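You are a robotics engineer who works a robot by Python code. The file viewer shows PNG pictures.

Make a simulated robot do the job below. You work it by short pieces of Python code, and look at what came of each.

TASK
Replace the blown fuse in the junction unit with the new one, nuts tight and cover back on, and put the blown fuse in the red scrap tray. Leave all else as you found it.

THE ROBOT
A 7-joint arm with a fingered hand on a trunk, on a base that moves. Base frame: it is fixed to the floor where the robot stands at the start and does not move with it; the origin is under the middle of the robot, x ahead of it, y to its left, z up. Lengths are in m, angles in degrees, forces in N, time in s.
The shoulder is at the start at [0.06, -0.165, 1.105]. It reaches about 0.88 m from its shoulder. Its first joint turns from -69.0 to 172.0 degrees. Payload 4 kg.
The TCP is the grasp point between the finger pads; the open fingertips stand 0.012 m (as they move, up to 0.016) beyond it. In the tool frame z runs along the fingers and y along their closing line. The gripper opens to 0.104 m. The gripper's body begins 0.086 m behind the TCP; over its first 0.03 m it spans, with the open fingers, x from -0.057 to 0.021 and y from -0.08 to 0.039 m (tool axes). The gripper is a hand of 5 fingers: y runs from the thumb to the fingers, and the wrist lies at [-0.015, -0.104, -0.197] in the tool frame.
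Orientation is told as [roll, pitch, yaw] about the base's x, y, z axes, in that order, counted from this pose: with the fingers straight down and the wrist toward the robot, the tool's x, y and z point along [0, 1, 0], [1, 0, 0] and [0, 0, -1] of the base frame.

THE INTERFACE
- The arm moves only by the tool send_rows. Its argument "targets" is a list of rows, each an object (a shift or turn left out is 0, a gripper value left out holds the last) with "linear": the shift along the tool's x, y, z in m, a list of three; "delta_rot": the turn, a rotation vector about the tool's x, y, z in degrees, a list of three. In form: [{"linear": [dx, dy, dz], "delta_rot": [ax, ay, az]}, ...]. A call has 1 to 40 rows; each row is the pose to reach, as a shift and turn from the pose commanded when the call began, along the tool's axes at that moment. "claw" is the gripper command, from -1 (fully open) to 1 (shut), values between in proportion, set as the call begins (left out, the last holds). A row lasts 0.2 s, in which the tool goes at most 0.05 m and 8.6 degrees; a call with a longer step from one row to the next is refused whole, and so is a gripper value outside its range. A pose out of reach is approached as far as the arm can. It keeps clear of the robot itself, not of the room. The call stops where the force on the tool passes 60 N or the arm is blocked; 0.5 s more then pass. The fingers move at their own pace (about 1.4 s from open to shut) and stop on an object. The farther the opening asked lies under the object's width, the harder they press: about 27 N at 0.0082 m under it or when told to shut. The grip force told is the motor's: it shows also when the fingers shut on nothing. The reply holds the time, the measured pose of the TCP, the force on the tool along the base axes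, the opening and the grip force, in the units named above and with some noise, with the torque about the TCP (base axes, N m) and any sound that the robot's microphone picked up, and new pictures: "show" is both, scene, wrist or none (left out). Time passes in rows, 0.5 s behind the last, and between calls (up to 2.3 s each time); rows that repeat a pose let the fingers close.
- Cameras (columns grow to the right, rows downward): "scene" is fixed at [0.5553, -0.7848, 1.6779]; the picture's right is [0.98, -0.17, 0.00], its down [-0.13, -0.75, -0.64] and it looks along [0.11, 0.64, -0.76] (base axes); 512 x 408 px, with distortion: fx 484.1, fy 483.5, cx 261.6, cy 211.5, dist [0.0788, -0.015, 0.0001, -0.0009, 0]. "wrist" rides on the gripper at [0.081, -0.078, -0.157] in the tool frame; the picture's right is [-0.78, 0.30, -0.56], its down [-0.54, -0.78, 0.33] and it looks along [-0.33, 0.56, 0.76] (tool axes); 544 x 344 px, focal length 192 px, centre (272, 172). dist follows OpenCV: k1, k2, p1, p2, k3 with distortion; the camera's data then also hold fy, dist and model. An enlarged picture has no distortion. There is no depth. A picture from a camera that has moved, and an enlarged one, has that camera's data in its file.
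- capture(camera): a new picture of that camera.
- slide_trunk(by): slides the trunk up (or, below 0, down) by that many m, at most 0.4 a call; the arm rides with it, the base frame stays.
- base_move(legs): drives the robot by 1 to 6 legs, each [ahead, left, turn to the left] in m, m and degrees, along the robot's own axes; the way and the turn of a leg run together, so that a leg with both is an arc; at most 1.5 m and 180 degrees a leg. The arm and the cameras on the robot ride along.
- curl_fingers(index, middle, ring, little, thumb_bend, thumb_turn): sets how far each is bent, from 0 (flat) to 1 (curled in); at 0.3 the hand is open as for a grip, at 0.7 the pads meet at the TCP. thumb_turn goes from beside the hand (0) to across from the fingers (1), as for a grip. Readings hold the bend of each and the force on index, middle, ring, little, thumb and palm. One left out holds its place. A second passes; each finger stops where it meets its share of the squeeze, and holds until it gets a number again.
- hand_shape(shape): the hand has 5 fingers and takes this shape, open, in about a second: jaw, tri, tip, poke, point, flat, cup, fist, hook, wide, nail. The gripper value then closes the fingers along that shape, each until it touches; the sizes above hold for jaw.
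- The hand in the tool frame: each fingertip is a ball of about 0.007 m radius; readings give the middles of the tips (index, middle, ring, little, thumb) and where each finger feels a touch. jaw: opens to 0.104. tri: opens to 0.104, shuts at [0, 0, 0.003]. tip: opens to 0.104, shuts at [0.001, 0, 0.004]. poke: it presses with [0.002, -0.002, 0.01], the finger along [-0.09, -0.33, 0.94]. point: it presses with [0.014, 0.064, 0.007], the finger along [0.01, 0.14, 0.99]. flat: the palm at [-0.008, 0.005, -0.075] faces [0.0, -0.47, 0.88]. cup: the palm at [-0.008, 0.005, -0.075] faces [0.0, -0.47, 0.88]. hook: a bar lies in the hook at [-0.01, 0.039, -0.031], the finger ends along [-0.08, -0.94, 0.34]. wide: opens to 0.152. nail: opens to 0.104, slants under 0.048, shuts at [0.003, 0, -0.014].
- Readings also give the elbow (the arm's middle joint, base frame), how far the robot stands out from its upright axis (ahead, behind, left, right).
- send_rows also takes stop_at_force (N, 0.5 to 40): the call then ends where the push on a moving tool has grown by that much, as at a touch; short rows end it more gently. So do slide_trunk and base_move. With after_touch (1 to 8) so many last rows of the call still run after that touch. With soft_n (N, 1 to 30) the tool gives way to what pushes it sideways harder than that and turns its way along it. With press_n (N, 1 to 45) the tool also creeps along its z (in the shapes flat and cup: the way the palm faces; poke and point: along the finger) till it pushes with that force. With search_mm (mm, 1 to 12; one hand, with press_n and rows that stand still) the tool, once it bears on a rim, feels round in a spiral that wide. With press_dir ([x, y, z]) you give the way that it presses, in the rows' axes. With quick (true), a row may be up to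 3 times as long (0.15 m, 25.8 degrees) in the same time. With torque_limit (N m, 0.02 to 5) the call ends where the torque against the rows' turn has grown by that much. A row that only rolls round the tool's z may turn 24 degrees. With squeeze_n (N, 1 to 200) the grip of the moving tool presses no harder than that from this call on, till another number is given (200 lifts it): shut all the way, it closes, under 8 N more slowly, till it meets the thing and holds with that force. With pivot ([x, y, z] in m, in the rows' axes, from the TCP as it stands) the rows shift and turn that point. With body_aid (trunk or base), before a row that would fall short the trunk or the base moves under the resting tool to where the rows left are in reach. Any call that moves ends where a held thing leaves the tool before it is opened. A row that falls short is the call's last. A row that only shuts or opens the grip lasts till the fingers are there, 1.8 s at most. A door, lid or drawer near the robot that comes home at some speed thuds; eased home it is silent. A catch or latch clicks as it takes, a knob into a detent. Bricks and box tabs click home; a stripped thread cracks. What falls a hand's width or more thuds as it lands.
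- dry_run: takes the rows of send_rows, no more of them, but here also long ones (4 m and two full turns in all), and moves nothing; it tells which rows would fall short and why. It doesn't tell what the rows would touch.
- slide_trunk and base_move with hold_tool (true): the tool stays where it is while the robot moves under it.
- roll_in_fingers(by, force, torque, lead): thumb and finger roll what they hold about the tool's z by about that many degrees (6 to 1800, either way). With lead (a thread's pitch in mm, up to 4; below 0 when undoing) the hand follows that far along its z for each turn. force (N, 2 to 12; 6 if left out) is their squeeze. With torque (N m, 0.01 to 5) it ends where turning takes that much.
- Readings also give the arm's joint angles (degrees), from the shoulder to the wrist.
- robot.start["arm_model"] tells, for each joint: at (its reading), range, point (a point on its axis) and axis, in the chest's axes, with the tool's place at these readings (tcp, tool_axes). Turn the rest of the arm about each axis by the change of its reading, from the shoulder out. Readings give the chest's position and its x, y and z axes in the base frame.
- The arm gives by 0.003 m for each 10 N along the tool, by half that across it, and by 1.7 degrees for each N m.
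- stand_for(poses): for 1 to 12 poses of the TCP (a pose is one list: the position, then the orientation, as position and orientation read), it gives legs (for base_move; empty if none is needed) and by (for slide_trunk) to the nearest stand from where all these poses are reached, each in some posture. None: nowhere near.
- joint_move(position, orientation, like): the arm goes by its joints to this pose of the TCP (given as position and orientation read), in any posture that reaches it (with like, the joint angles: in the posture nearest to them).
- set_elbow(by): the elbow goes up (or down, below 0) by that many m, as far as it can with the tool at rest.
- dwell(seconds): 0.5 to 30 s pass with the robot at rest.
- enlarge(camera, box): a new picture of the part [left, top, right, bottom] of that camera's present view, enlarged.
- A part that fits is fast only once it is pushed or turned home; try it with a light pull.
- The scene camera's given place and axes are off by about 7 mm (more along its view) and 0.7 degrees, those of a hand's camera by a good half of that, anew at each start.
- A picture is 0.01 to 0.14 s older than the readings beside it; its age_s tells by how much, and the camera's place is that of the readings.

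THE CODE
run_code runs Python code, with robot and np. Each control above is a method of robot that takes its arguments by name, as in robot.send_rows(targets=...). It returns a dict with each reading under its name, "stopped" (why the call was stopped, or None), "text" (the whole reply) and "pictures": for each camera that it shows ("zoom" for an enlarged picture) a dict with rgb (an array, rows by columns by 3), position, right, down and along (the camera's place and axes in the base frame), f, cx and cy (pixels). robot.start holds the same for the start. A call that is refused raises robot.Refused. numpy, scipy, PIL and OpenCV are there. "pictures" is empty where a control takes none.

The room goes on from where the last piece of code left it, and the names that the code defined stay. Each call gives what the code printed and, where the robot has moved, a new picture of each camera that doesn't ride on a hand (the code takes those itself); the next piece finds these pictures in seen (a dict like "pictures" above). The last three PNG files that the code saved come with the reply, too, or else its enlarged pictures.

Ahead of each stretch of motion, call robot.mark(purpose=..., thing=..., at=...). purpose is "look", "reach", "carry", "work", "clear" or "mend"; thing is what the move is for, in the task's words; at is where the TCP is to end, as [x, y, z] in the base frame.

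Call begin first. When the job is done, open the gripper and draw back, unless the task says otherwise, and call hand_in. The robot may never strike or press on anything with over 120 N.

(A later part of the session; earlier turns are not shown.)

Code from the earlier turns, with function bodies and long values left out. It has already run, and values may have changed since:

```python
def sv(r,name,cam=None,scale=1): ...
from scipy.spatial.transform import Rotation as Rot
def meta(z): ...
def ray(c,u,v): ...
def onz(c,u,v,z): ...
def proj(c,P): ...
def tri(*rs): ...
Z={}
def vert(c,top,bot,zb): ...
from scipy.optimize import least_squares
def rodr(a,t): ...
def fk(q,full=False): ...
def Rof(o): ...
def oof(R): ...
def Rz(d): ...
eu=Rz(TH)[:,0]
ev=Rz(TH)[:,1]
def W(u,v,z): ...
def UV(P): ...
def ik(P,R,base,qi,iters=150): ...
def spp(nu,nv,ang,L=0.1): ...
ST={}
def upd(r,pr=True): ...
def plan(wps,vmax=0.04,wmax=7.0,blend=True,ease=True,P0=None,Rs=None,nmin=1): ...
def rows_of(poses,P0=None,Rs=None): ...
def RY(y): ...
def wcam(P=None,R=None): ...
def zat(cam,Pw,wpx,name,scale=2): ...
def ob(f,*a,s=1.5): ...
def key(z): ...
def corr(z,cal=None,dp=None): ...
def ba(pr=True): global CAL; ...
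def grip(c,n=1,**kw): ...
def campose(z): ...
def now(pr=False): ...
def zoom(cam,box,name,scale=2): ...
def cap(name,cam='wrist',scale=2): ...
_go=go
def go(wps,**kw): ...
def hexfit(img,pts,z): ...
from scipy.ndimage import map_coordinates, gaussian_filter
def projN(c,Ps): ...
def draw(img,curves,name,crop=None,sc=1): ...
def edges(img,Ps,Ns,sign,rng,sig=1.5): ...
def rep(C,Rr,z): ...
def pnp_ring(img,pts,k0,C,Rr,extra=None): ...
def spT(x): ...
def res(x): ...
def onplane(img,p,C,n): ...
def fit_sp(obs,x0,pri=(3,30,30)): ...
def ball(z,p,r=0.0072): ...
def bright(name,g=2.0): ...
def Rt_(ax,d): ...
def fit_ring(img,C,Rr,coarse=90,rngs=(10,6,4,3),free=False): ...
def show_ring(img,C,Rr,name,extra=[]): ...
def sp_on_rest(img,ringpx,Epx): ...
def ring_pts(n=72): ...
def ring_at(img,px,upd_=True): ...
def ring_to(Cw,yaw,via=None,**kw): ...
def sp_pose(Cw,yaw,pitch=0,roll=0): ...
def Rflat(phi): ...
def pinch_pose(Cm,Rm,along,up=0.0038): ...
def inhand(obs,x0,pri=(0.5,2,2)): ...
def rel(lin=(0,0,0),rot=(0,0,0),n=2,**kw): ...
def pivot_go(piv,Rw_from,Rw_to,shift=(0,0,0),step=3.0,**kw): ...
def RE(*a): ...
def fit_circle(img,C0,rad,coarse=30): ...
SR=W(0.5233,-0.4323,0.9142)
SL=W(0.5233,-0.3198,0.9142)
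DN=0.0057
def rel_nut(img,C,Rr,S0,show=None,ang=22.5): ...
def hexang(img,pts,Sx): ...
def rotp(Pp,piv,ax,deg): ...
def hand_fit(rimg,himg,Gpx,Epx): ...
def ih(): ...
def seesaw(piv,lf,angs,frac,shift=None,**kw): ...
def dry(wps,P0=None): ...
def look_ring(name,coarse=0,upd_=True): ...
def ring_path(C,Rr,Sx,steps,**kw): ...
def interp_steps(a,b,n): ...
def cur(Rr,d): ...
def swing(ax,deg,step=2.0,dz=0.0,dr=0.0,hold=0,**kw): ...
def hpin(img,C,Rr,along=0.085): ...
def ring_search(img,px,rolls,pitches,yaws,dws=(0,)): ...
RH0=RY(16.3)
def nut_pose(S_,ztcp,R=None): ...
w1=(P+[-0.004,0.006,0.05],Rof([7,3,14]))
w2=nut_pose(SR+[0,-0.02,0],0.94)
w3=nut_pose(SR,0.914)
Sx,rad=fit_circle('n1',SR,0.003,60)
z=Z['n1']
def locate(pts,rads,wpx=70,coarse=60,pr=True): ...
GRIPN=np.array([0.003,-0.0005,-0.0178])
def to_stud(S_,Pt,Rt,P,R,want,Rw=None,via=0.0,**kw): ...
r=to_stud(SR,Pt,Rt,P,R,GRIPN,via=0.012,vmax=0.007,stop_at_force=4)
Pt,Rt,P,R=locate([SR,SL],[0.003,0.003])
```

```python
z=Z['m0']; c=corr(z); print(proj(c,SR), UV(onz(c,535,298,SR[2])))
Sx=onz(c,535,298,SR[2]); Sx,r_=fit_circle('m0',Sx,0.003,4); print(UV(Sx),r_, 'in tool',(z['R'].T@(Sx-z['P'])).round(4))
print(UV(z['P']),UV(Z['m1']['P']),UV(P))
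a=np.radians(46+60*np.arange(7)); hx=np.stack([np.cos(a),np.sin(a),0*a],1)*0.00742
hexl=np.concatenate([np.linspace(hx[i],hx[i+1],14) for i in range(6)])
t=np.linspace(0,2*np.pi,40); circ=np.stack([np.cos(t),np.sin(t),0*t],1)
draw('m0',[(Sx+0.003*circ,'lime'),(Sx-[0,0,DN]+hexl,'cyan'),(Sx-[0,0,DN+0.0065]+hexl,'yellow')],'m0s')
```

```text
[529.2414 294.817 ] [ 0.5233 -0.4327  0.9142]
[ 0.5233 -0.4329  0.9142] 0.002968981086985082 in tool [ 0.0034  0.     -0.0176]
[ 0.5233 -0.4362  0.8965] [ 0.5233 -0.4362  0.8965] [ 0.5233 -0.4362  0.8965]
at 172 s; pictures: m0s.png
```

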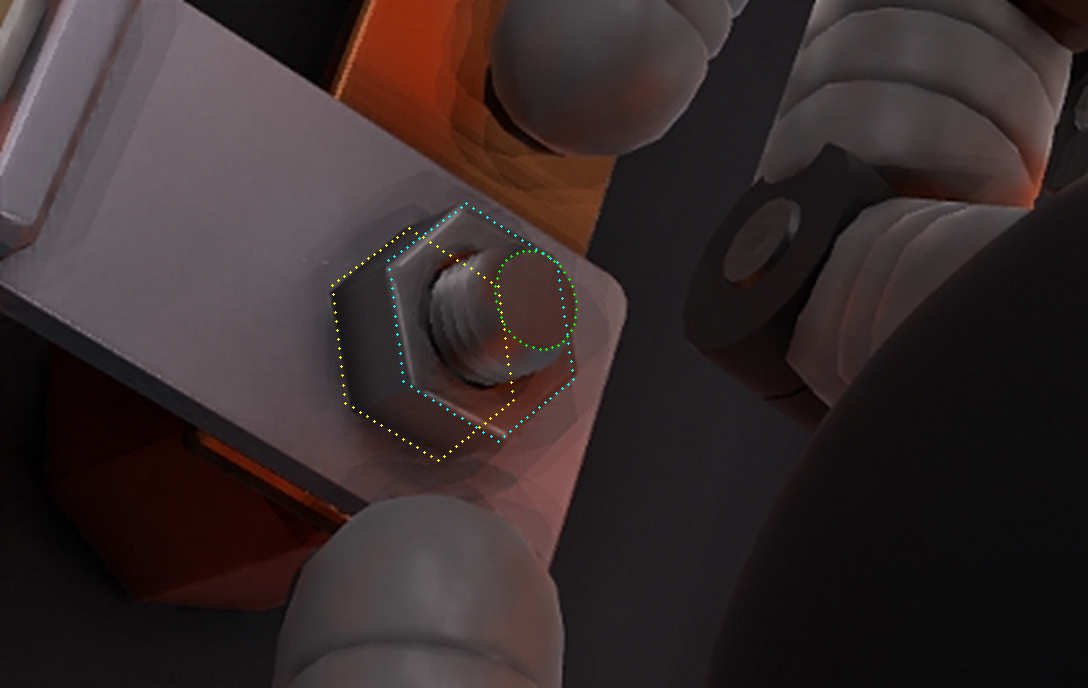

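```python
robot.mark(purpose='work',thing='right nut, unscrew',at=[float(x) for x in ST['P']+[0,0,0.012]])
r=robot.roll_in_fingers(by=-360,lead=-1.25,force=6); print(r['text']); upd(r,False)
P,R=now(True)
zat('wrist',SR-[0,0,0.004],70,'m0')
```

```text
clock: 185.1
position: [0.6262, -0.2652, 0.9045]
orientation: [-0.1, -0.5, 102.1]
wrist_force: [1.0, 1.5, 0.2]
mean force: [0.06, 1.68, 0.18]
torque: [0.02, 0.02, -0.03]
gripper_width: 0.0023
finger_force: 2.9
shape: nail
bend: [0.75, 0.98, 1.0, 1.0, 0.5, 1.0]
finger forces: [2.5, 0.0, 0.0, 0.1, 1.3, 0.1]
fingertips: [[0.0044, 0.0071, -0.0131], [-0.0093, -0.0039, -0.0549], [-0.0255, -0.0067, -0.0615], [-0.0357, -0.0068, -0.0681], [0.0033, -0.0114, -0.0153]]
touch: [[0.0019, 0.0028, -0.0073], -, -, -, [0.0023, -0.0056, -0.0082]]
joint angles: [18.8, 43.3, 15.5, 77.4, 74.5, -112.5, -88.6]
elbow: [0.3506, -0.3483, 1.0177]
trunk travel left (down, up): [-0.736, 0.174]
robot x, y, heading: [0.0615, -0.0191, 20.1]
stands out: [0.508, 0.24, 0.24, 0.583]
chest position: [0.0702, -0.026, 1.2416]
chest axes: [[0.9396, 0.3422, -0.0022], [-0.3422, 0.9396, 0.0037], [0.0033, -0.0027, 1.0]]
fingers rolled: -63.0
strokes: 2
stopped: the grip shut on nothing
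now [ 0.6259 -0.2664  0.9062] uv [ 0.526  -0.4314  0.9062] [ -0.14  -0.57 101.89]
at 185 s; pictures: scene, m0.png
```

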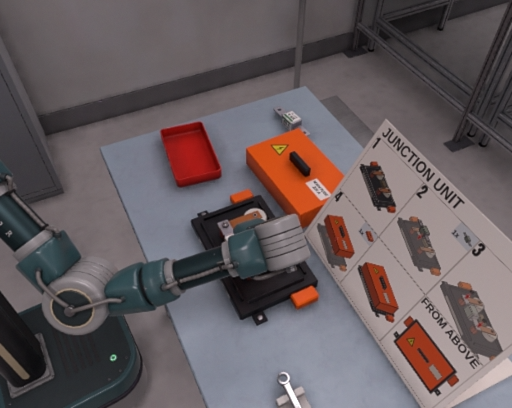

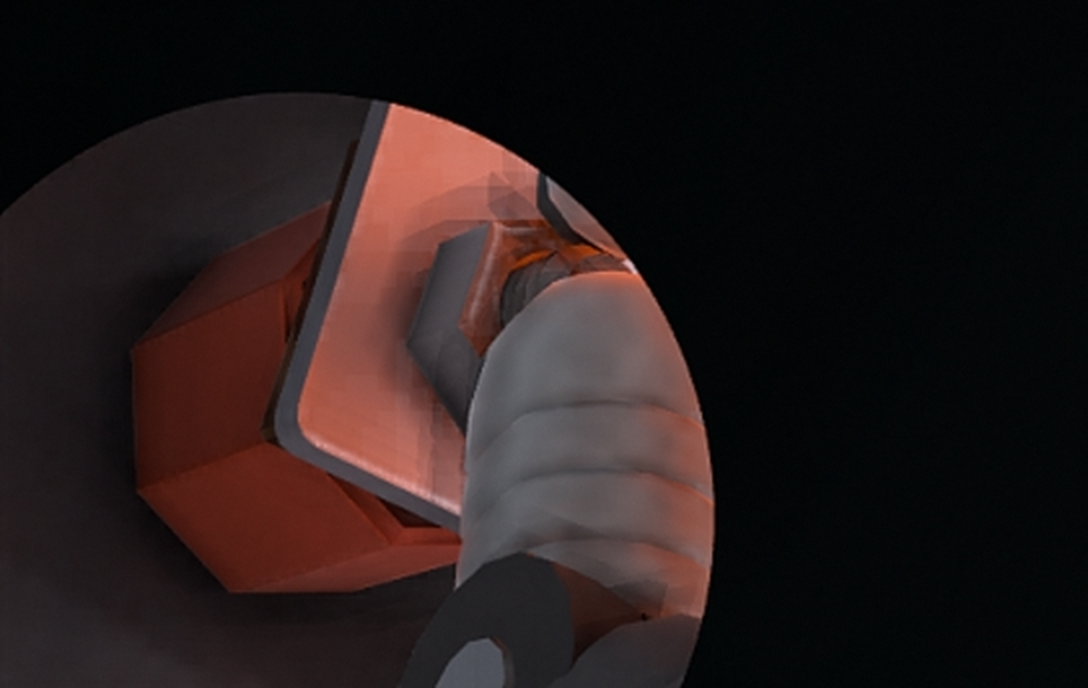

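```python
cap('w0'); zat('scene',SR+[0,0,0.05],200,'s0')
print(robot.roll_in_fingers.__doc__)
```

```text
None
at 185 s; pictures: w0.png, s0.png
```

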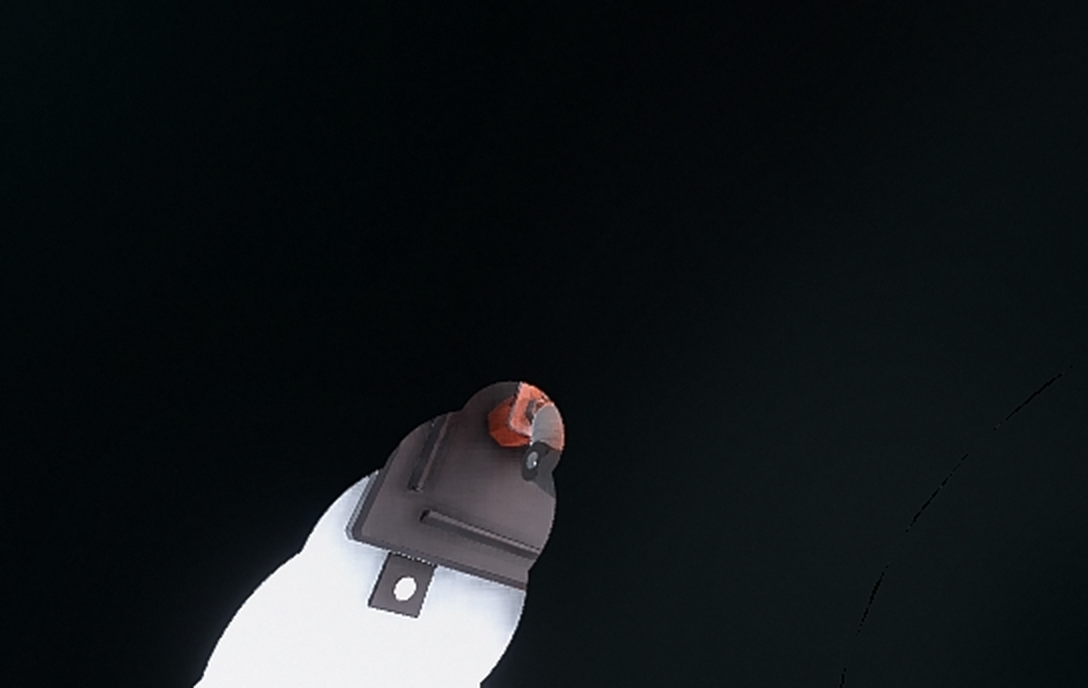

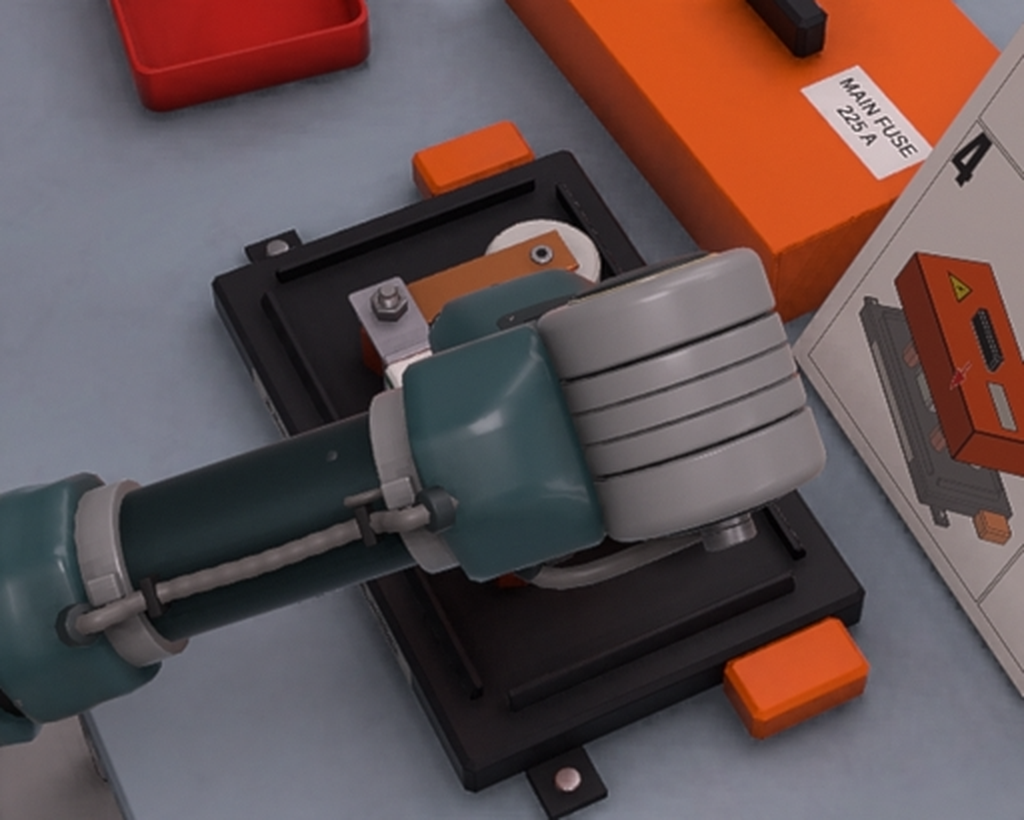

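```python
P,R=now()
ax=P+R@[0.003,-0.001,0]
def about(ax,P,R,deg,dz=0): 
    Rd=Rz(deg); return ax+Rd@(P-ax)+[0,0,dz],Rd@R
ps=[about(ax,P,R,-k,dz) for k,dz in [(0,0.002),(8,0.006),(24,0.008),(44,0.008),(64,0.008),(79,0.008),(85.6,0.008)]]
rows=rows_of(ps)
print(robot.dry_run(targets=rows)['text'])
robot.mark(purpose='mend',thing='right nut, let go of the stud and turn the hand back',at=[float(x) for x in ps[-1][0]])
try:
    r=upd(robot.send_rows(targets=rows,claw=0.5))
except robot.Refused as ex:
    print('refused',ex)
    r=go([ps[1],ps[-1]],vmax=0.03,wmax=8,claw=0.5)
print(r['joint angles'],r['elbow'])
zat('wrist',SR-[0,0,0.005],70,'m0')
```

```text
every row is in reach
fingertips at the last pose, as now bent (base frame): [[0.63, -0.264, 0.926], [0.623, -0.28, 0.968], [0.625, -0.296, 0.975], [0.627, -0.307, 0.981], [0.613, -0.27, 0.928]]
refused row 3 steps farther than a row can; nothing moved
t 188.2 P [0.625, -0.2716, 0.913] uv [ 0.5236 -0.4361  0.913 ] o [-0.5, -0.4, 16.3] F [0.3, 0.1, 0.1] T [-0.01, 0.03, 0.0] w 0.0253 ff 0.3 stop None
    ["joints allow a turn about the tool's z of: [240.0, -190.0]"]
    err mm [ 0.  -1.  -1.2] q [-2.8, 31.2, 30.7, 112.6, 39.5, -85.1, -8.9]
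    settled err mm [-1.4  0.  -0.7] [-0.35 -0.05 -0.13]
[-2.8, 31.2, 30.7, 112.6, 39.5, -85.1, -8.9] [0.2479, -0.3307, 0.9561]
at 188 s; pictures: scene, m0.png
```

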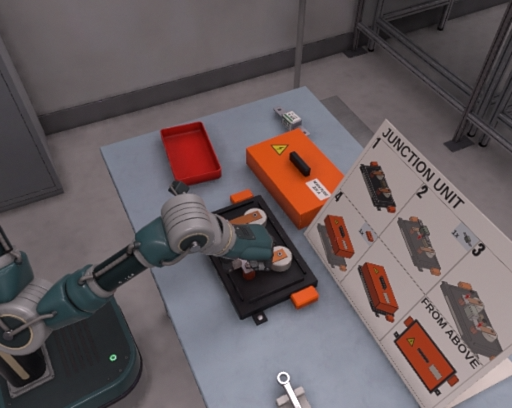

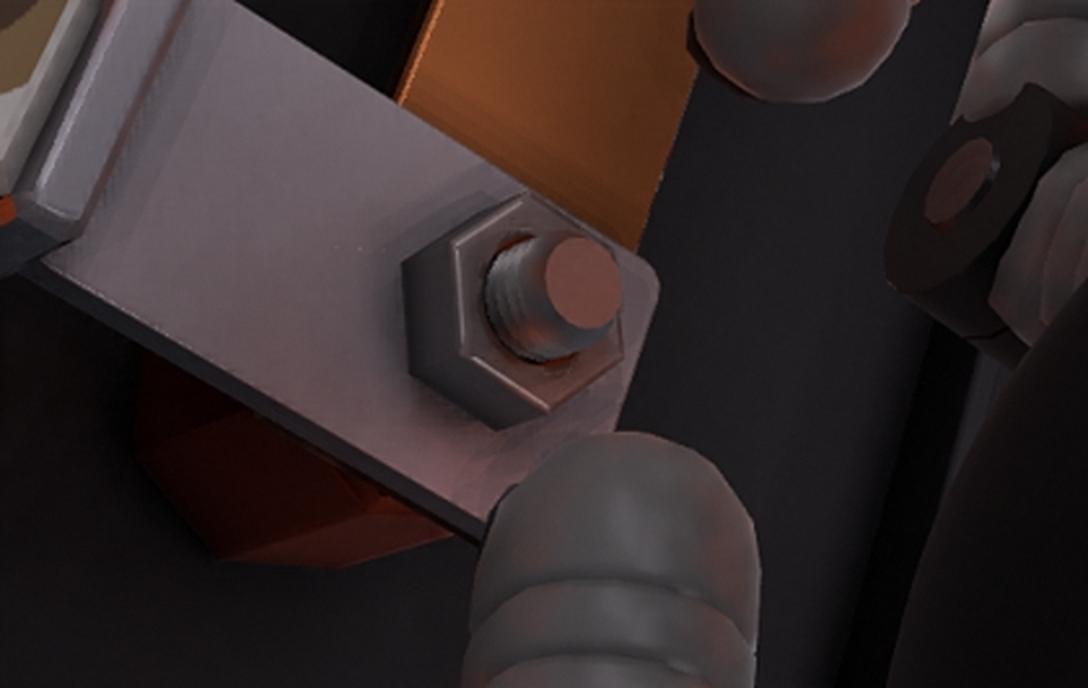

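```python
NRAD=0.00745; NH=0.0065
def nut_edges(Ct,Rn,cam,n=10):
    """visible edges of a hex nut with top centre Ct and rotation Rn (corners on its x axis)"""
    a=np.radians(60*np.arange(7)); V=np.stack([np.cos(a),np.sin(a),0*a],1)*NRAD; top=Ct+V@Rn.T; bot=top-Rn[:,2]*NH
    E=[]; t=np.linspace(0.12,0.88,n)[:,None]; vis=[]
    for i in range(6):
        nr=Rn@((V[i]+V[i+1])/np.linalg.norm(V[i]+V[i+1])); v=nr@(cam-top[i])>0; vis.append(v)
        E.append(top[i]+(top[i+1]-top[i])*t)
        if v: E.append(bot[i]+(bot[i+1]-bot[i])*t)
    for i in range(6):
        if vis[i] or vis[i-1]: E.append(top[i]+(bot[i]-top[i])*t)
    return E
def grad_of(img,s=1.6):
    g=Z[img]['rgb'].astype(float); gx=gaussian_filter(g,(s,s,0),order=(0,1,0)); gy=gaussian_filter(g,(s,s,0),order=(1,0,0)); return gx,gy
def edge_score(c,G,E,cap_=2.5):
    tot=[]
    for e in E:
        p=projN(c,e); t=p[-1]-p[0]; L=np.linalg.norm(t); t/=L+1e-9; n=np.array([-t[1],t[0]])
        xi=np.clip(np.round(p[:,0]-.5).astype(int),0,G[0].shape[1]-1); yi=np.clip(np.round(p[:,1]-.5).astype(int),0,G[0].shape[0]-1)
        gn=np.linalg.norm(G[0][yi,xi]*n[0]+G[1][yi,xi]*n[1],axis=1); gt=np.linalg.norm(G[0][yi,xi]*t[0]+G[1][yi,xi]*t[1],axis=1)
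        tot.append(np.sqrt(np.clip(gn-gt,0,cap_*3)).mean())
    return np.sum(tot)
def fit_nut(img,Sx,hs=np.arange(-0.001,0.013,0.00025),angs=np.arange(0,60,2.),show=None):
    c=corr(Z[img]); G=grad_of(img); f=lambda a,h:edge_score(c,G,nut_edges(Sx+[0,0,h-DN],Rz(a),c['position']))
    s=max([(f(a,h),a,h) for a in angs for h in hs])
    s=max([(f(a,h),a,h) for a in s[1]+np.arange(-2,2.1,0.5) for h in s[2]+np.arange(-0.0003,0.00031,0.00005)])
    print('nut corners %.1f, risen %.2f mm, score %.1f'%(s[1]%60,s[2]*1e3,s[0]))
    if show: draw(img,[(np.concatenate(nut_edges(Sx+[0,0,s[2]-DN],Rz(s[1]),c['position'])),'cyan'),(Sx+0.003*circ,'lime')],show)
    return s[1]%60,s[2]
Sx,r_=fit_circle('m0',SR,0.003,20); print(UV(Sx),r_)
fit_nut('m0',Sx,show='m0s')
Sn,r_=fit_circle('n1',SR,0.003,30); print('before:'); fit_nut('n1',Sn)
```

```text
[ 0.5233 -0.431   0.9142] 0.002977251529410492
nut corners 43.5, risen 0.35 mm, score 28.7
before:
nut corners 51.0, risen 0.15 mm, score 30.1
at 188 s; pictures: m0s.png
```

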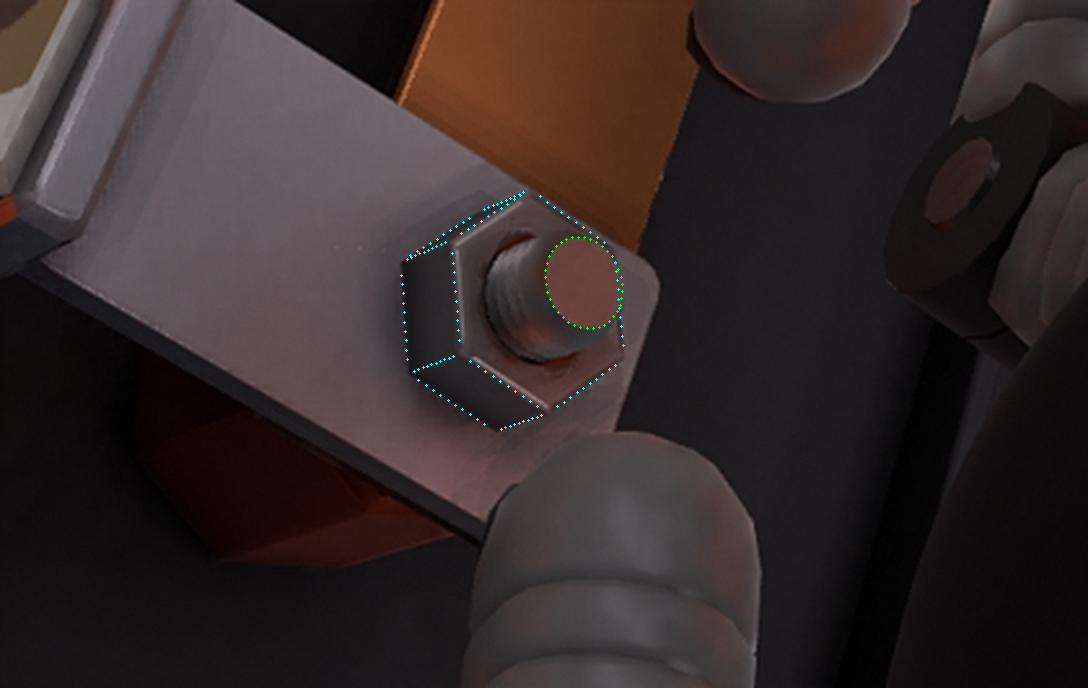

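```python
tg=(SR+eu*0.018+[0,0,0.014]-RH0@[0.0026,0,0],RH0)
robot.mark(purpose='reach',thing='right nut',at=[float(x) for x in tg[0]])
r=go([(ST['P']+[0,0,0.008]+eu*0.003,RH0),tg],vmax=0.015)
r=upd(robot.hand_shape(shape='poke')); print(r['fingertips'],r['bend'])
Pt,Rt,P,R=locate([SR,SL],[0.003,0.003],coarse=30)
print('stud in tool',(Rt.T@(SR-Pt)).round(4))
cap('w0')
```

```text
t 189.2 P [0.6418, -0.2645, 0.9271] uv [ 0.5418 -0.434   0.9271] o [0.3, -0.2, 16.8] F [0.4, -0.3, 0.2] T [0.03, 0.0, 0.03] w 0.0253 ff 0.0 stop None
    ["joints allow a turn about the tool's z of: [230.0, -180.0]"]
    err mm [ 0.2  1.  -1.1] q [1.6, 33.3, 28.3, 110.1, 40.2, -86.8, -7.9]
    settled err mm [ 0.1  0.8 -0.7] [ 0.3  -0.02  0.33]
t 190.8 P [0.6416, -0.2646, 0.9272] uv [ 0.5415 -0.434   0.9272] o [0.3, -0.3, 16.8] F [-0.2, -0.8, 0.6] T [0.01, -0.01, -0.02] w 0.0 ff 0.0 stop None
[[0.0013, 0.0069, 0.0051], [-0.0103, -0.0044, -0.0427], [-0.0245, -0.0075, -0.0494], [-0.038, -0.0097, -0.0564], [0.0101, -0.0001, -0.038]] [0.66, 0.9, 0.92, 0.92, 1.0, 0.95]
[(array([ 0.5237, -0.432 ,  0.9142]), np.float64(3.05)), (array([ 0.5235, -0.3196,  0.9142]), np.float64(2.97))] 
 offset mm [-0.3 -0.4  0.2] [ 0.02  0.01 -0.06] res [-0.  -0.2  0.1  0.   0.2 -0.1]
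stud in tool [ 0.0021 -0.0177  0.0136]
at 191 s; pictures: scene, m0.png, m1.png, w0.png
```

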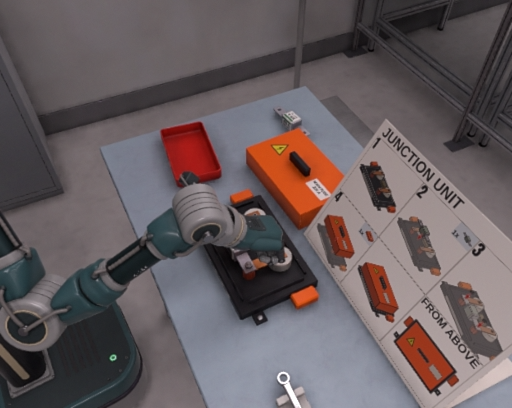

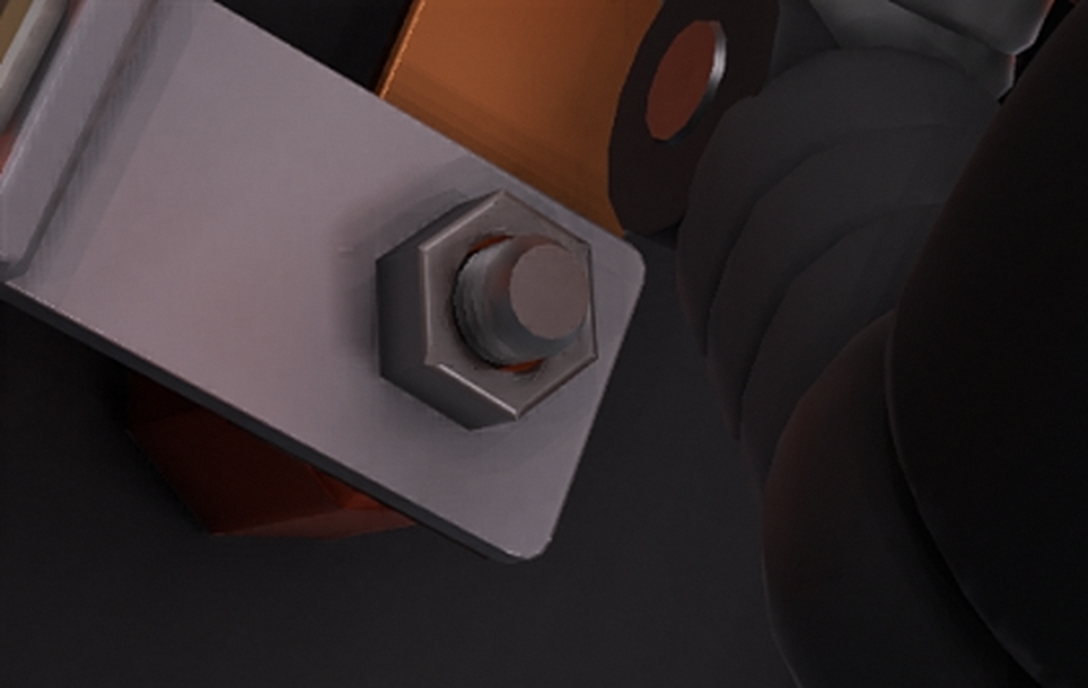

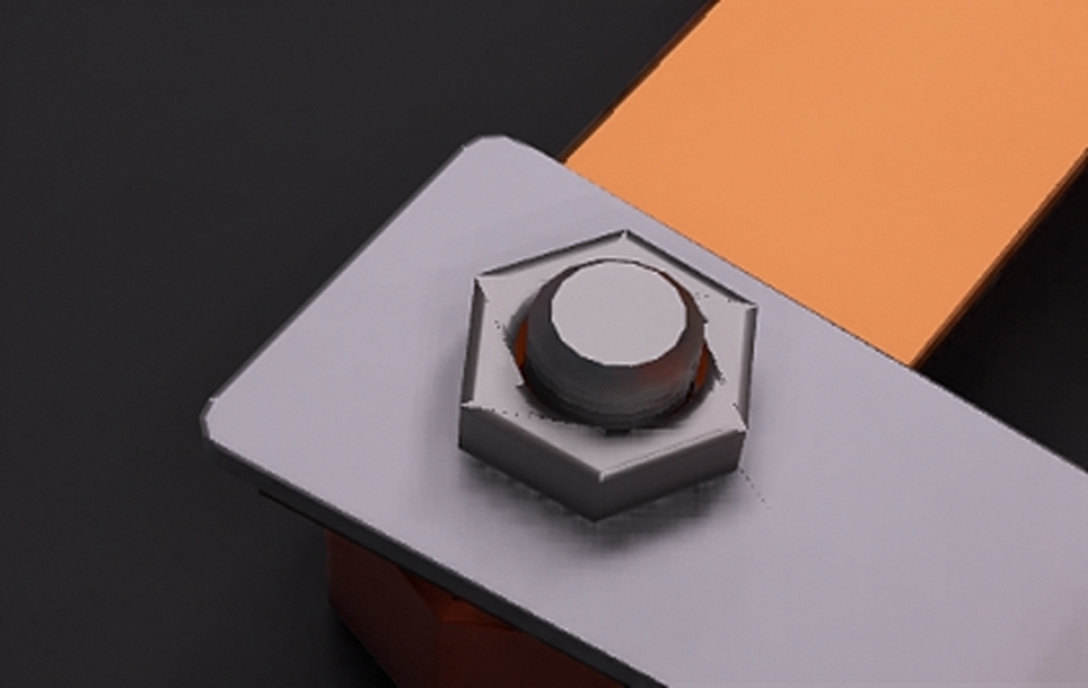

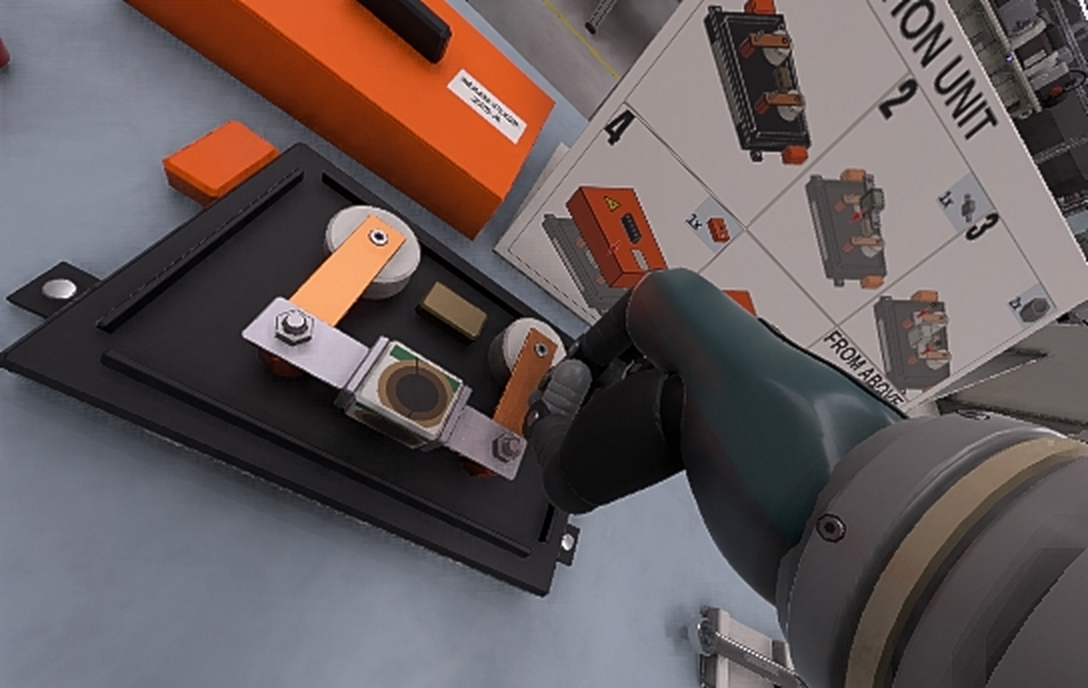

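```python
TIP=np.array([0.0013,0.0069,0.0051])
def orbit_pose(S_,phi,rad,zb,off,Rn):
    a=np.radians(phi); return np.array([S_[0]+rad*np.cos(a),S_[1]+rad*np.sin(a),zb])-RH0@TIP+off,Rn
off=P-Pt; Rn=R@Rt.T@RH0; ST['P'],ST['R']=P.copy(),R.copy()
ps=[orbit_pose(SR,16.3,0.021,0.917,off,Rn),orbit_pose(SR,16.3,0.0175,0.9125,off,Rn),orbit_pose(SR,22,0.0145,0.9106,off,Rn)]
for phi in np.linspace(36,286.3,13): ps.append(orbit_pose(SR,phi,0.0125,0.9106,off,Rn))
robot.mark(purpose='work',thing='right nut, spin it off with a fingertip',at=[float(x) for x in ps[-1][0]])
r=upd(robot.send_rows(targets=rows_of(ps),stop_at_force=20)); print(r['finger forces'],r['fingertips'][0])
def see_nut(S_,name='m0',show='m0s',hs=None,co=24):
    zat('wrist',S_-[0,0,0.003],70,name); Sx,r_=fit_circle(name,S_,0.003,co); z=Z[name]
    print('stud',UV(Sx),round(r_*1e3,2),'in tool',(z['R'].T@(Sx-z['P'])).round(4))
    a,h=fit_nut(name,Sx,show=show) if hs is None else fit_nut(name,Sx,hs=hs,show=show); return Sx,a,h
Sx,an,h=see_nut(SR)
```

```text
t 194.7 P [0.6232, -0.2844, 0.9158] uv [ 0.5183 -0.4479  0.9158] o [-0.1, 0.0, 16.3] F [0.0, 0.0, -0.1] T [-0.01, -0.02, -0.02] w 0.0 ff 0.1 stop None
    ["joints allow a turn about the tool's z of: [240.0, -180.0]"]
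[0.1, 0.0, 0.1, 0.0, 0.0, 0.0] [0.0028, -0.0017, 0.0028]
stud [ 0.5226 -0.4316  0.9142] 3.01 in tool [0.0153 0.005  0.0012]
nut corners 44.5, risen 0.40 mm, score 30.2
at 195 s; pictures: scene, m0.png, m0s.png
```

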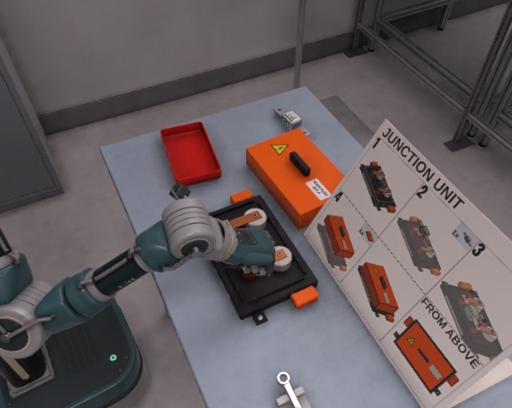

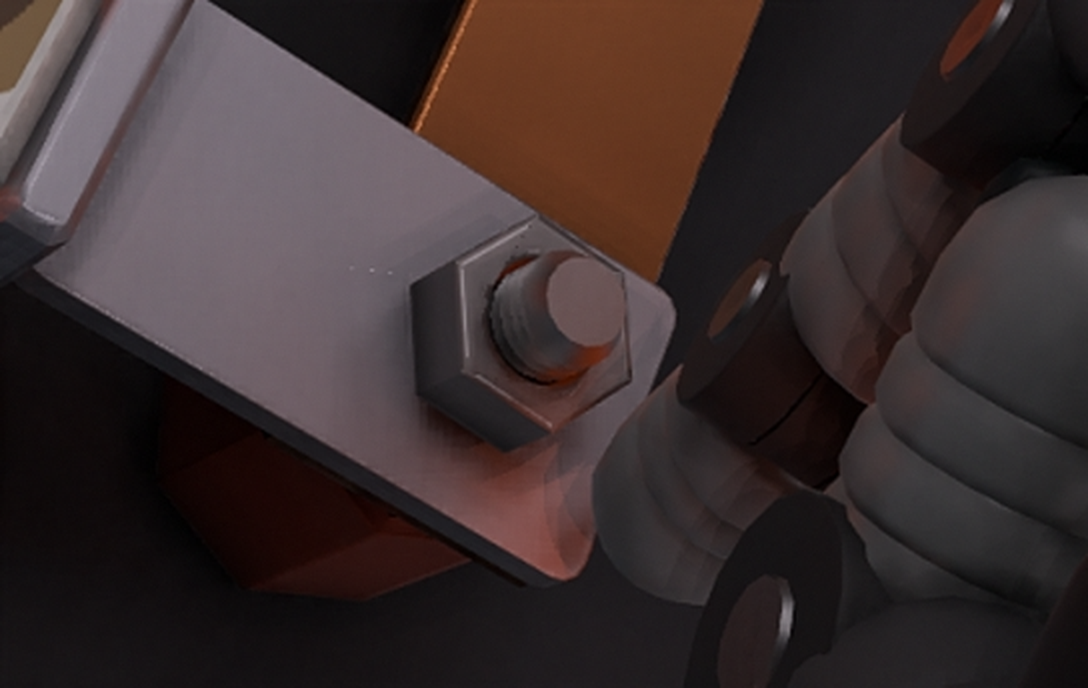

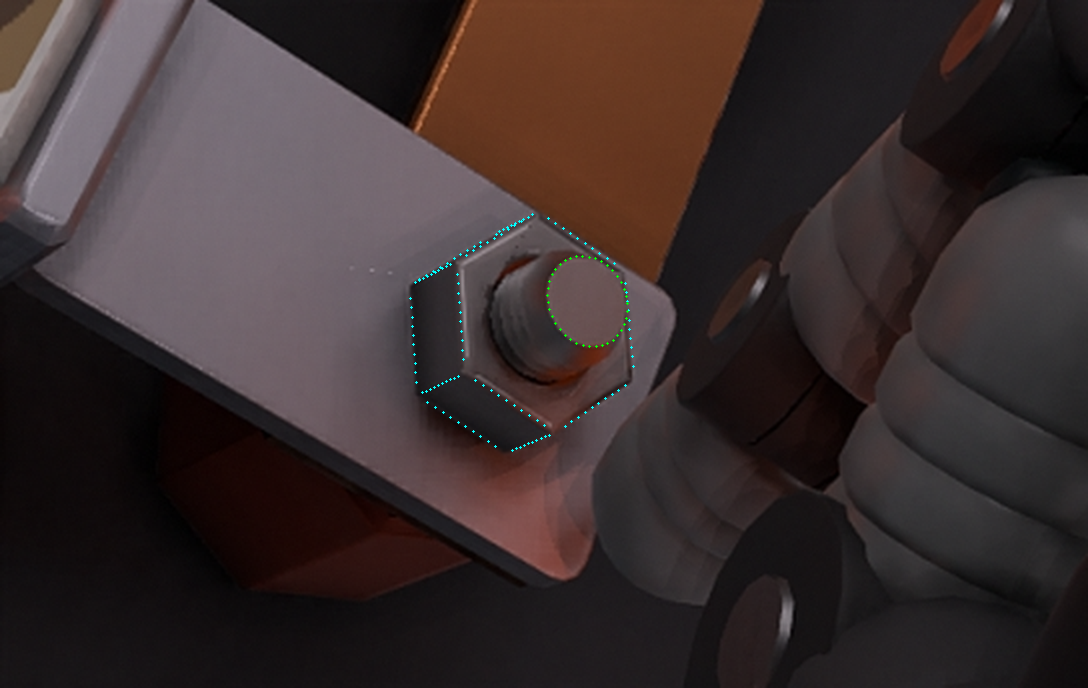

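```python
TIP=np.array([0.0028,-0.0017,0.0028])
def orbit(S_,Sx,phi0,phi1,zb0,zb1,rad=0.0125,step=20,pre=[],post=[],**kw):
    z=Z['m0']; P,R=z['P'],z['R']; ST['P'],ST['R']=P.copy(),R.copy()
    n=int(np.ceil(abs(phi1-phi0)/step)); off=np.zeros(3)
    ps=[orbit_pose(Sx,p,r_,zb,off,RH0) for p,r_,zb in pre]
    ps+=[orbit_pose(Sx,phi0+(phi1-phi0)*i/n,rad,zb0+(zb1-zb0)*i/n,off,RH0) for i in range(1,n+1)]
    ps+=[orbit_pose(Sx,p,r_,zb,off,RH0) for p,r_,zb in post]
    r=upd(robot.send_rows(targets=rows_of(ps),**kw)); print('   ',r['finger forces'],r['fingertips'][0],len(ps),'rows'); return r
robot.mark(purpose='work',thing='right nut, spin it off with a fingertip',at=[float(x) for x in orbit_pose(Sx,286,0.0125,0.911,0,RH0)[0]])
r=orbit(SR,Sx,266,646,0.9102,0.9108,pre=[(266,0.0138,0.9106)],stop_at_force=20)
Sx,an,h=see_nut(SR)
```

```text
t 199.2 P [0.6285, -0.2819, 0.9138] uv [ 0.5241 -0.447   0.9138] o [0.1, 0.1, 16.5] F [-0.5, -1.1, 0.3] T [-0.03, 0.02, -0.02] w 0.0 ff 0.0 stop None
    ['touch: [[0.0081, 0.0, 0.0057], -, -, -, -]', "joints allow a turn about the tool's z of: [240.0, -180.0]"]
    [1.4, 0.0, 0.0, 0.0, 0.0, 0.1] [0.0013, 0.0014, 0.0029] 20 rows
stud [ 0.5252 -0.4321  0.9142] 3.09 in tool [ 0.0148  0.0009 -0.0001]
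nut corners 45.0, risen 0.30 mm, score 27.5
at 199 s; pictures: scene, m0.png, m0s.png
```

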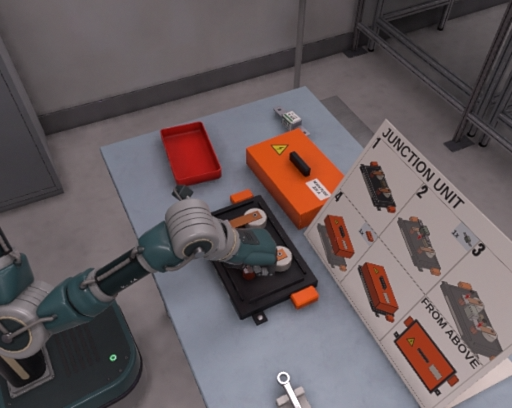

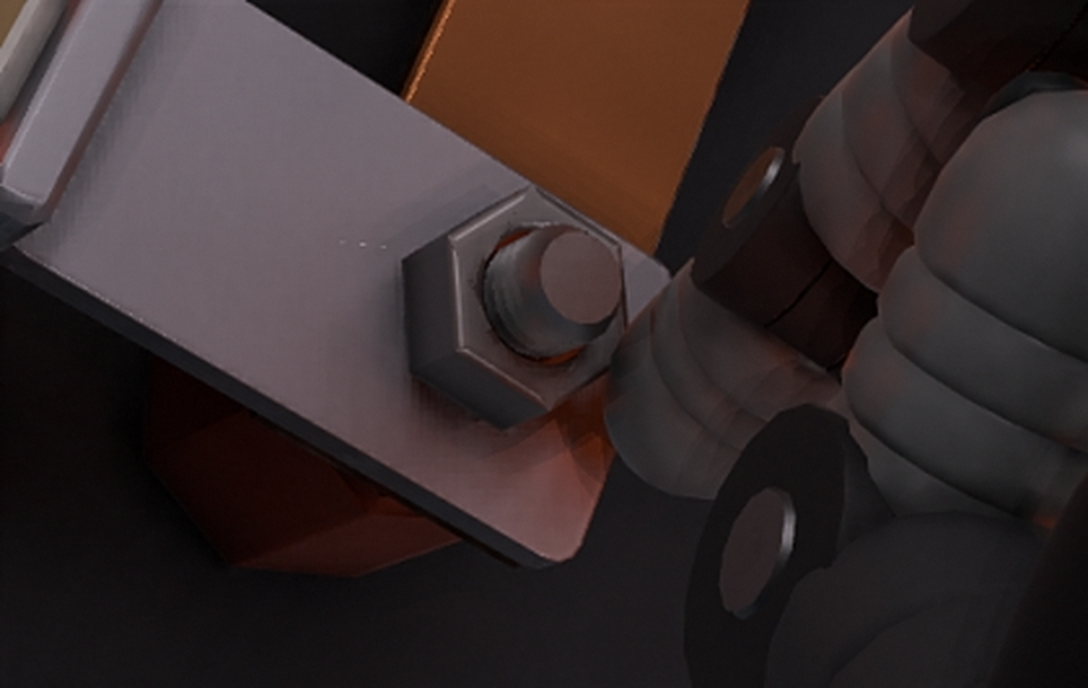

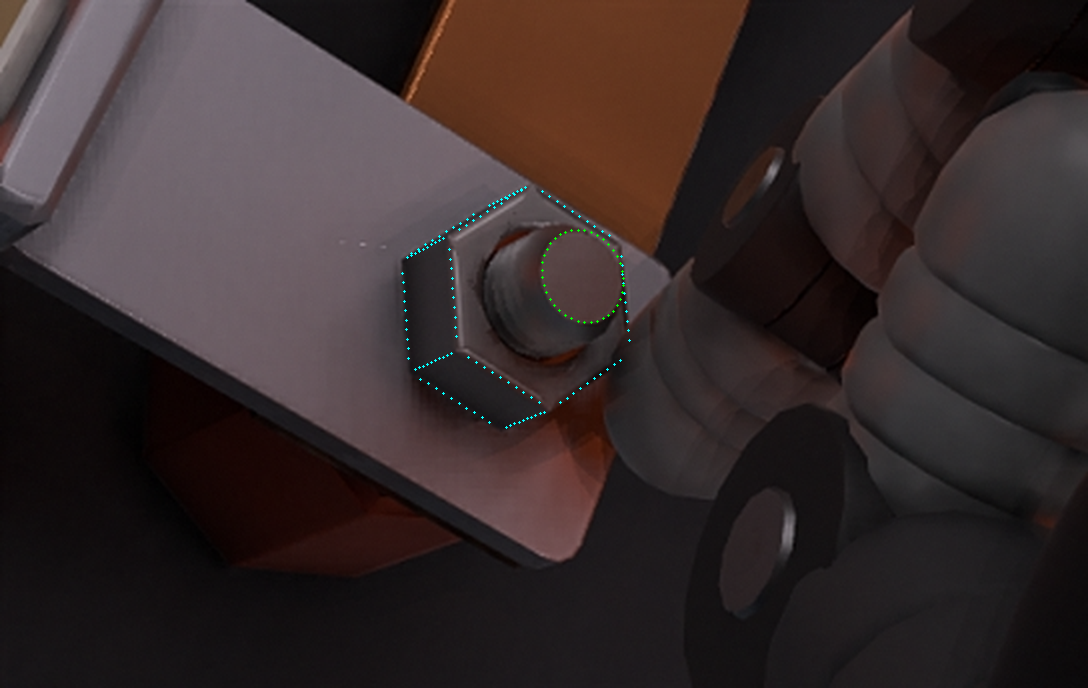

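```python
robot.mark(purpose='work',thing='right nut, spin it off with a fingertip',at=[float(x) for x in orbit_pose(Sx,16,0.008,0.91,0,RH0)[0]])
r=orbit(SR,Sx,300,736,0.9093,0.9098,rad=0.0075,step=24,pre=[(286,0.0115,0.9095),(300,0.008,0.9093)],post=[(736,0.0075,0.9098)]*2,stop_at_force=20)
Sx,an,h=see_nut(SR)
```

```text
t 203.2 P [0.6262, -0.2812, 0.9135] uv [ 0.5221 -0.4457  0.9135] o [-0.3, -0.7, 15.6] F [0.0, 0.0, -0.2] T [-0.03, 0.01, 0.0] w 0.0 ff 0.1 stop stopped in row 17: the force on the tool changed by as much as was asked; the commanded pose now lies on the row's line, as far along as the tool got
    ["joints allow a turn about the tool's z of: [240.0, -180.0]", "stopped in row 17: the force on the tool changed by as much as was asked; the commanded pose now lies on the row's line, as far along as the tool got"]
    [0.0, 0.0, 0.1, 0.0, 0.1, 0.0] [0.0026, -0.0068, 0.0003] 23 rows
stud [ 0.5235 -0.4332  0.9142] 2.98 in tool [ 0.013   0.0016 -0.0006]
nut corners 42.5, risen 0.15 mm, score 29.0
at 203 s; pictures: scene, m0.png, m0s.png
```

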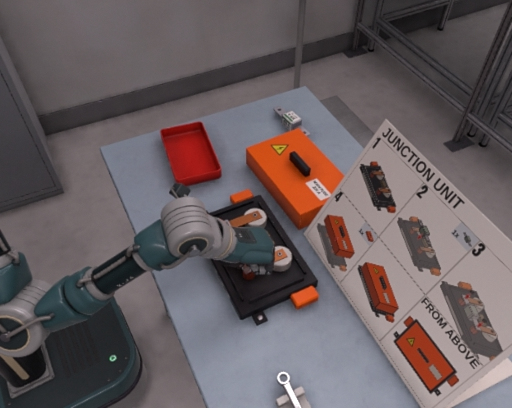

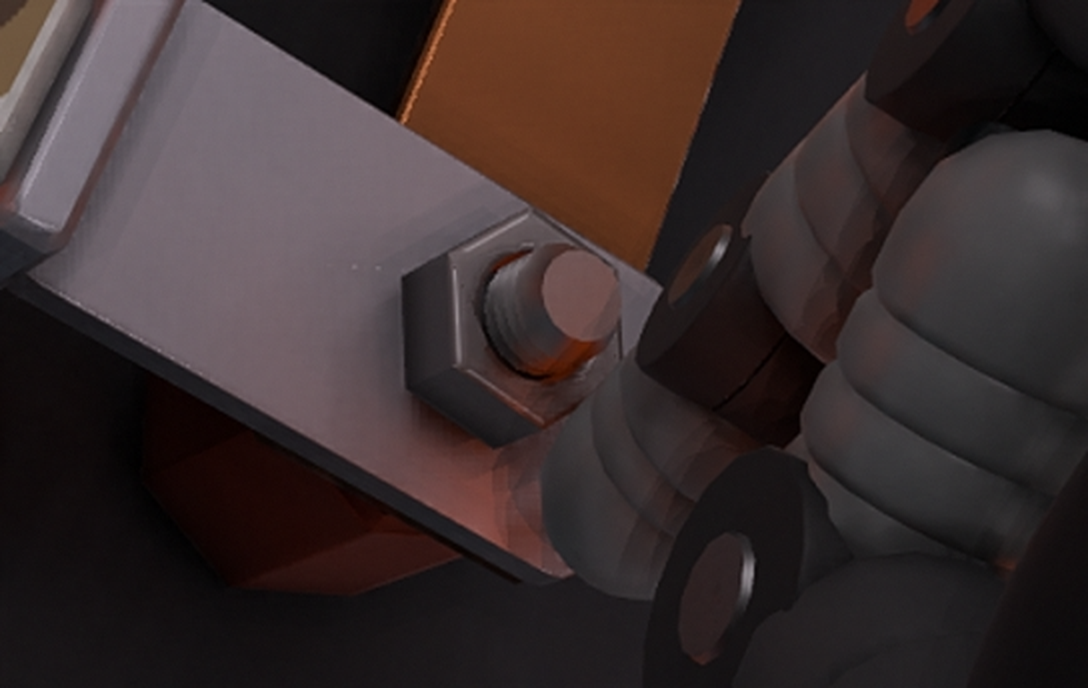

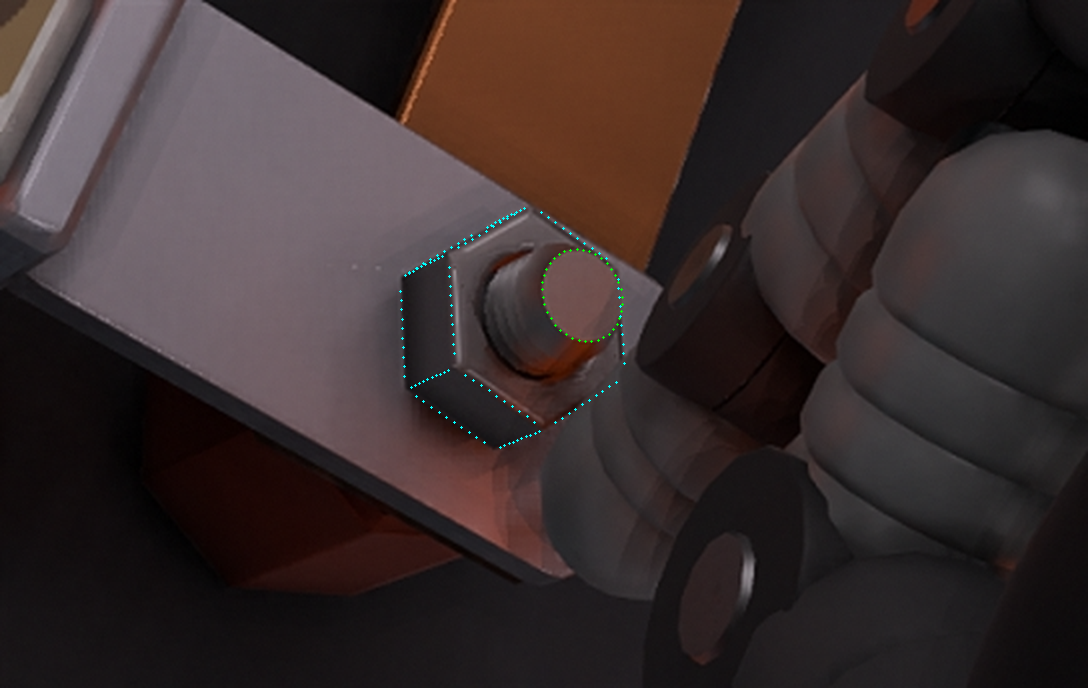

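```python
YAW0=-46.5
RS=RY(YAW0)
tg=(SR+[0,0,0.017]-RS@[0.001,0,0],RS)
robot.mark(purpose='reach',thing='right nut',at=[float(x) for x in tg[0]])
P,R=now()
r=go([(P+[0,0,0.014]-ev*0.002,R),tg],vmax=0.015,wmax=8)
r=upd(robot.hand_shape(shape='tip')); print(r['fingertips'],r['bend'])
r=grip(0.55,squeeze_n=20); print(r['fingertips'],r['joint angles'],r['elbow'])
Pt,Rt,P,R=locate([SR,SL],[0.003,0.003],coarse=30)
print('stud in tool',(Rt.T@(SR-Pt)).round(4))
cap('w0')
```

```text
t 205.5 P [0.6257, -0.2678, 0.9303] uv [ 0.5254 -0.4326  0.9303] o [0.3, 0.2, -46.1] F [0.6, -0.2, -0.6] T [0.02, -0.03, 0.02] w 0.0 ff 0.0 stop None
    ["joints allow a turn about the tool's z of: [180.0, -250.0]"]
    err mm [ 2.8  0.9 -0.9] q [10.2, 20.0, 17.9, 116.8, -11.2, -106.5, 42.0]
    settled err mm [ 2.9 -0.   1.3] [ 0.35 -0.05  0.28]
t 206.4 P [0.6258, -0.2678, 0.9303] uv [ 0.5255 -0.4327  0.9303] o [0.2, 0.2, -45.9] F [-0.3, -0.9, 0.3] T [0.0, -0.03, -0.04] w 0.0952 ff 0.1 stop None
[[-0.0002, 0.0559, 0.0032], [-0.0093, -0.0051, -0.0472], [-0.0251, -0.0074, -0.0552], [-0.0353, -0.0076, -0.0617], [0.0001, -0.0557, 0.0033]] [0.32, 0.93, 0.95, 0.96, 0.34, 0.98]
t 208.8 P [0.6258, -0.2678, 0.9303] uv [ 0.5255 -0.4327  0.9303] o [0.2, 0.2, -45.9] F [1.1, 0.0, 0.1] T [0.0, 0.01, -0.01] w 0.0226 ff 0.0 stop None
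    ['mean force: [0.1, -0.12, 0.26]', "joints allow a turn about the tool's z of: [180.0, -250.0]"]
[[-0.0007, 0.0177, 0.0033], [-0.0081, -0.0035, -0.0477], [-0.0251, -0.0065, -0.0557], [-0.0353, -0.0076, -0.0617], [-0.0001, -0.0193, 0.0025]] [10.2, 20.1, 17.8, 116.8, -11.2, -106.5, 41.8] [0.2917, -0.2492, 0.9322]
[(array([ 0.5239, -0.4341,  0.9142]), np.float64(3.02)), (array([ 0.5238, -0.3206,  0.9142]), np.float64(3.0))] 
 offset mm [-1.1  0.6 -1.4] [-0.    0.   -0.03] res [-0.1 -0.2  0.1  0.   0.1  0. ]
stud in tool [-0.0009 -0.0009  0.0168]
at 209 s; pictures: scene, m0.png, m1.png, w0.png
```

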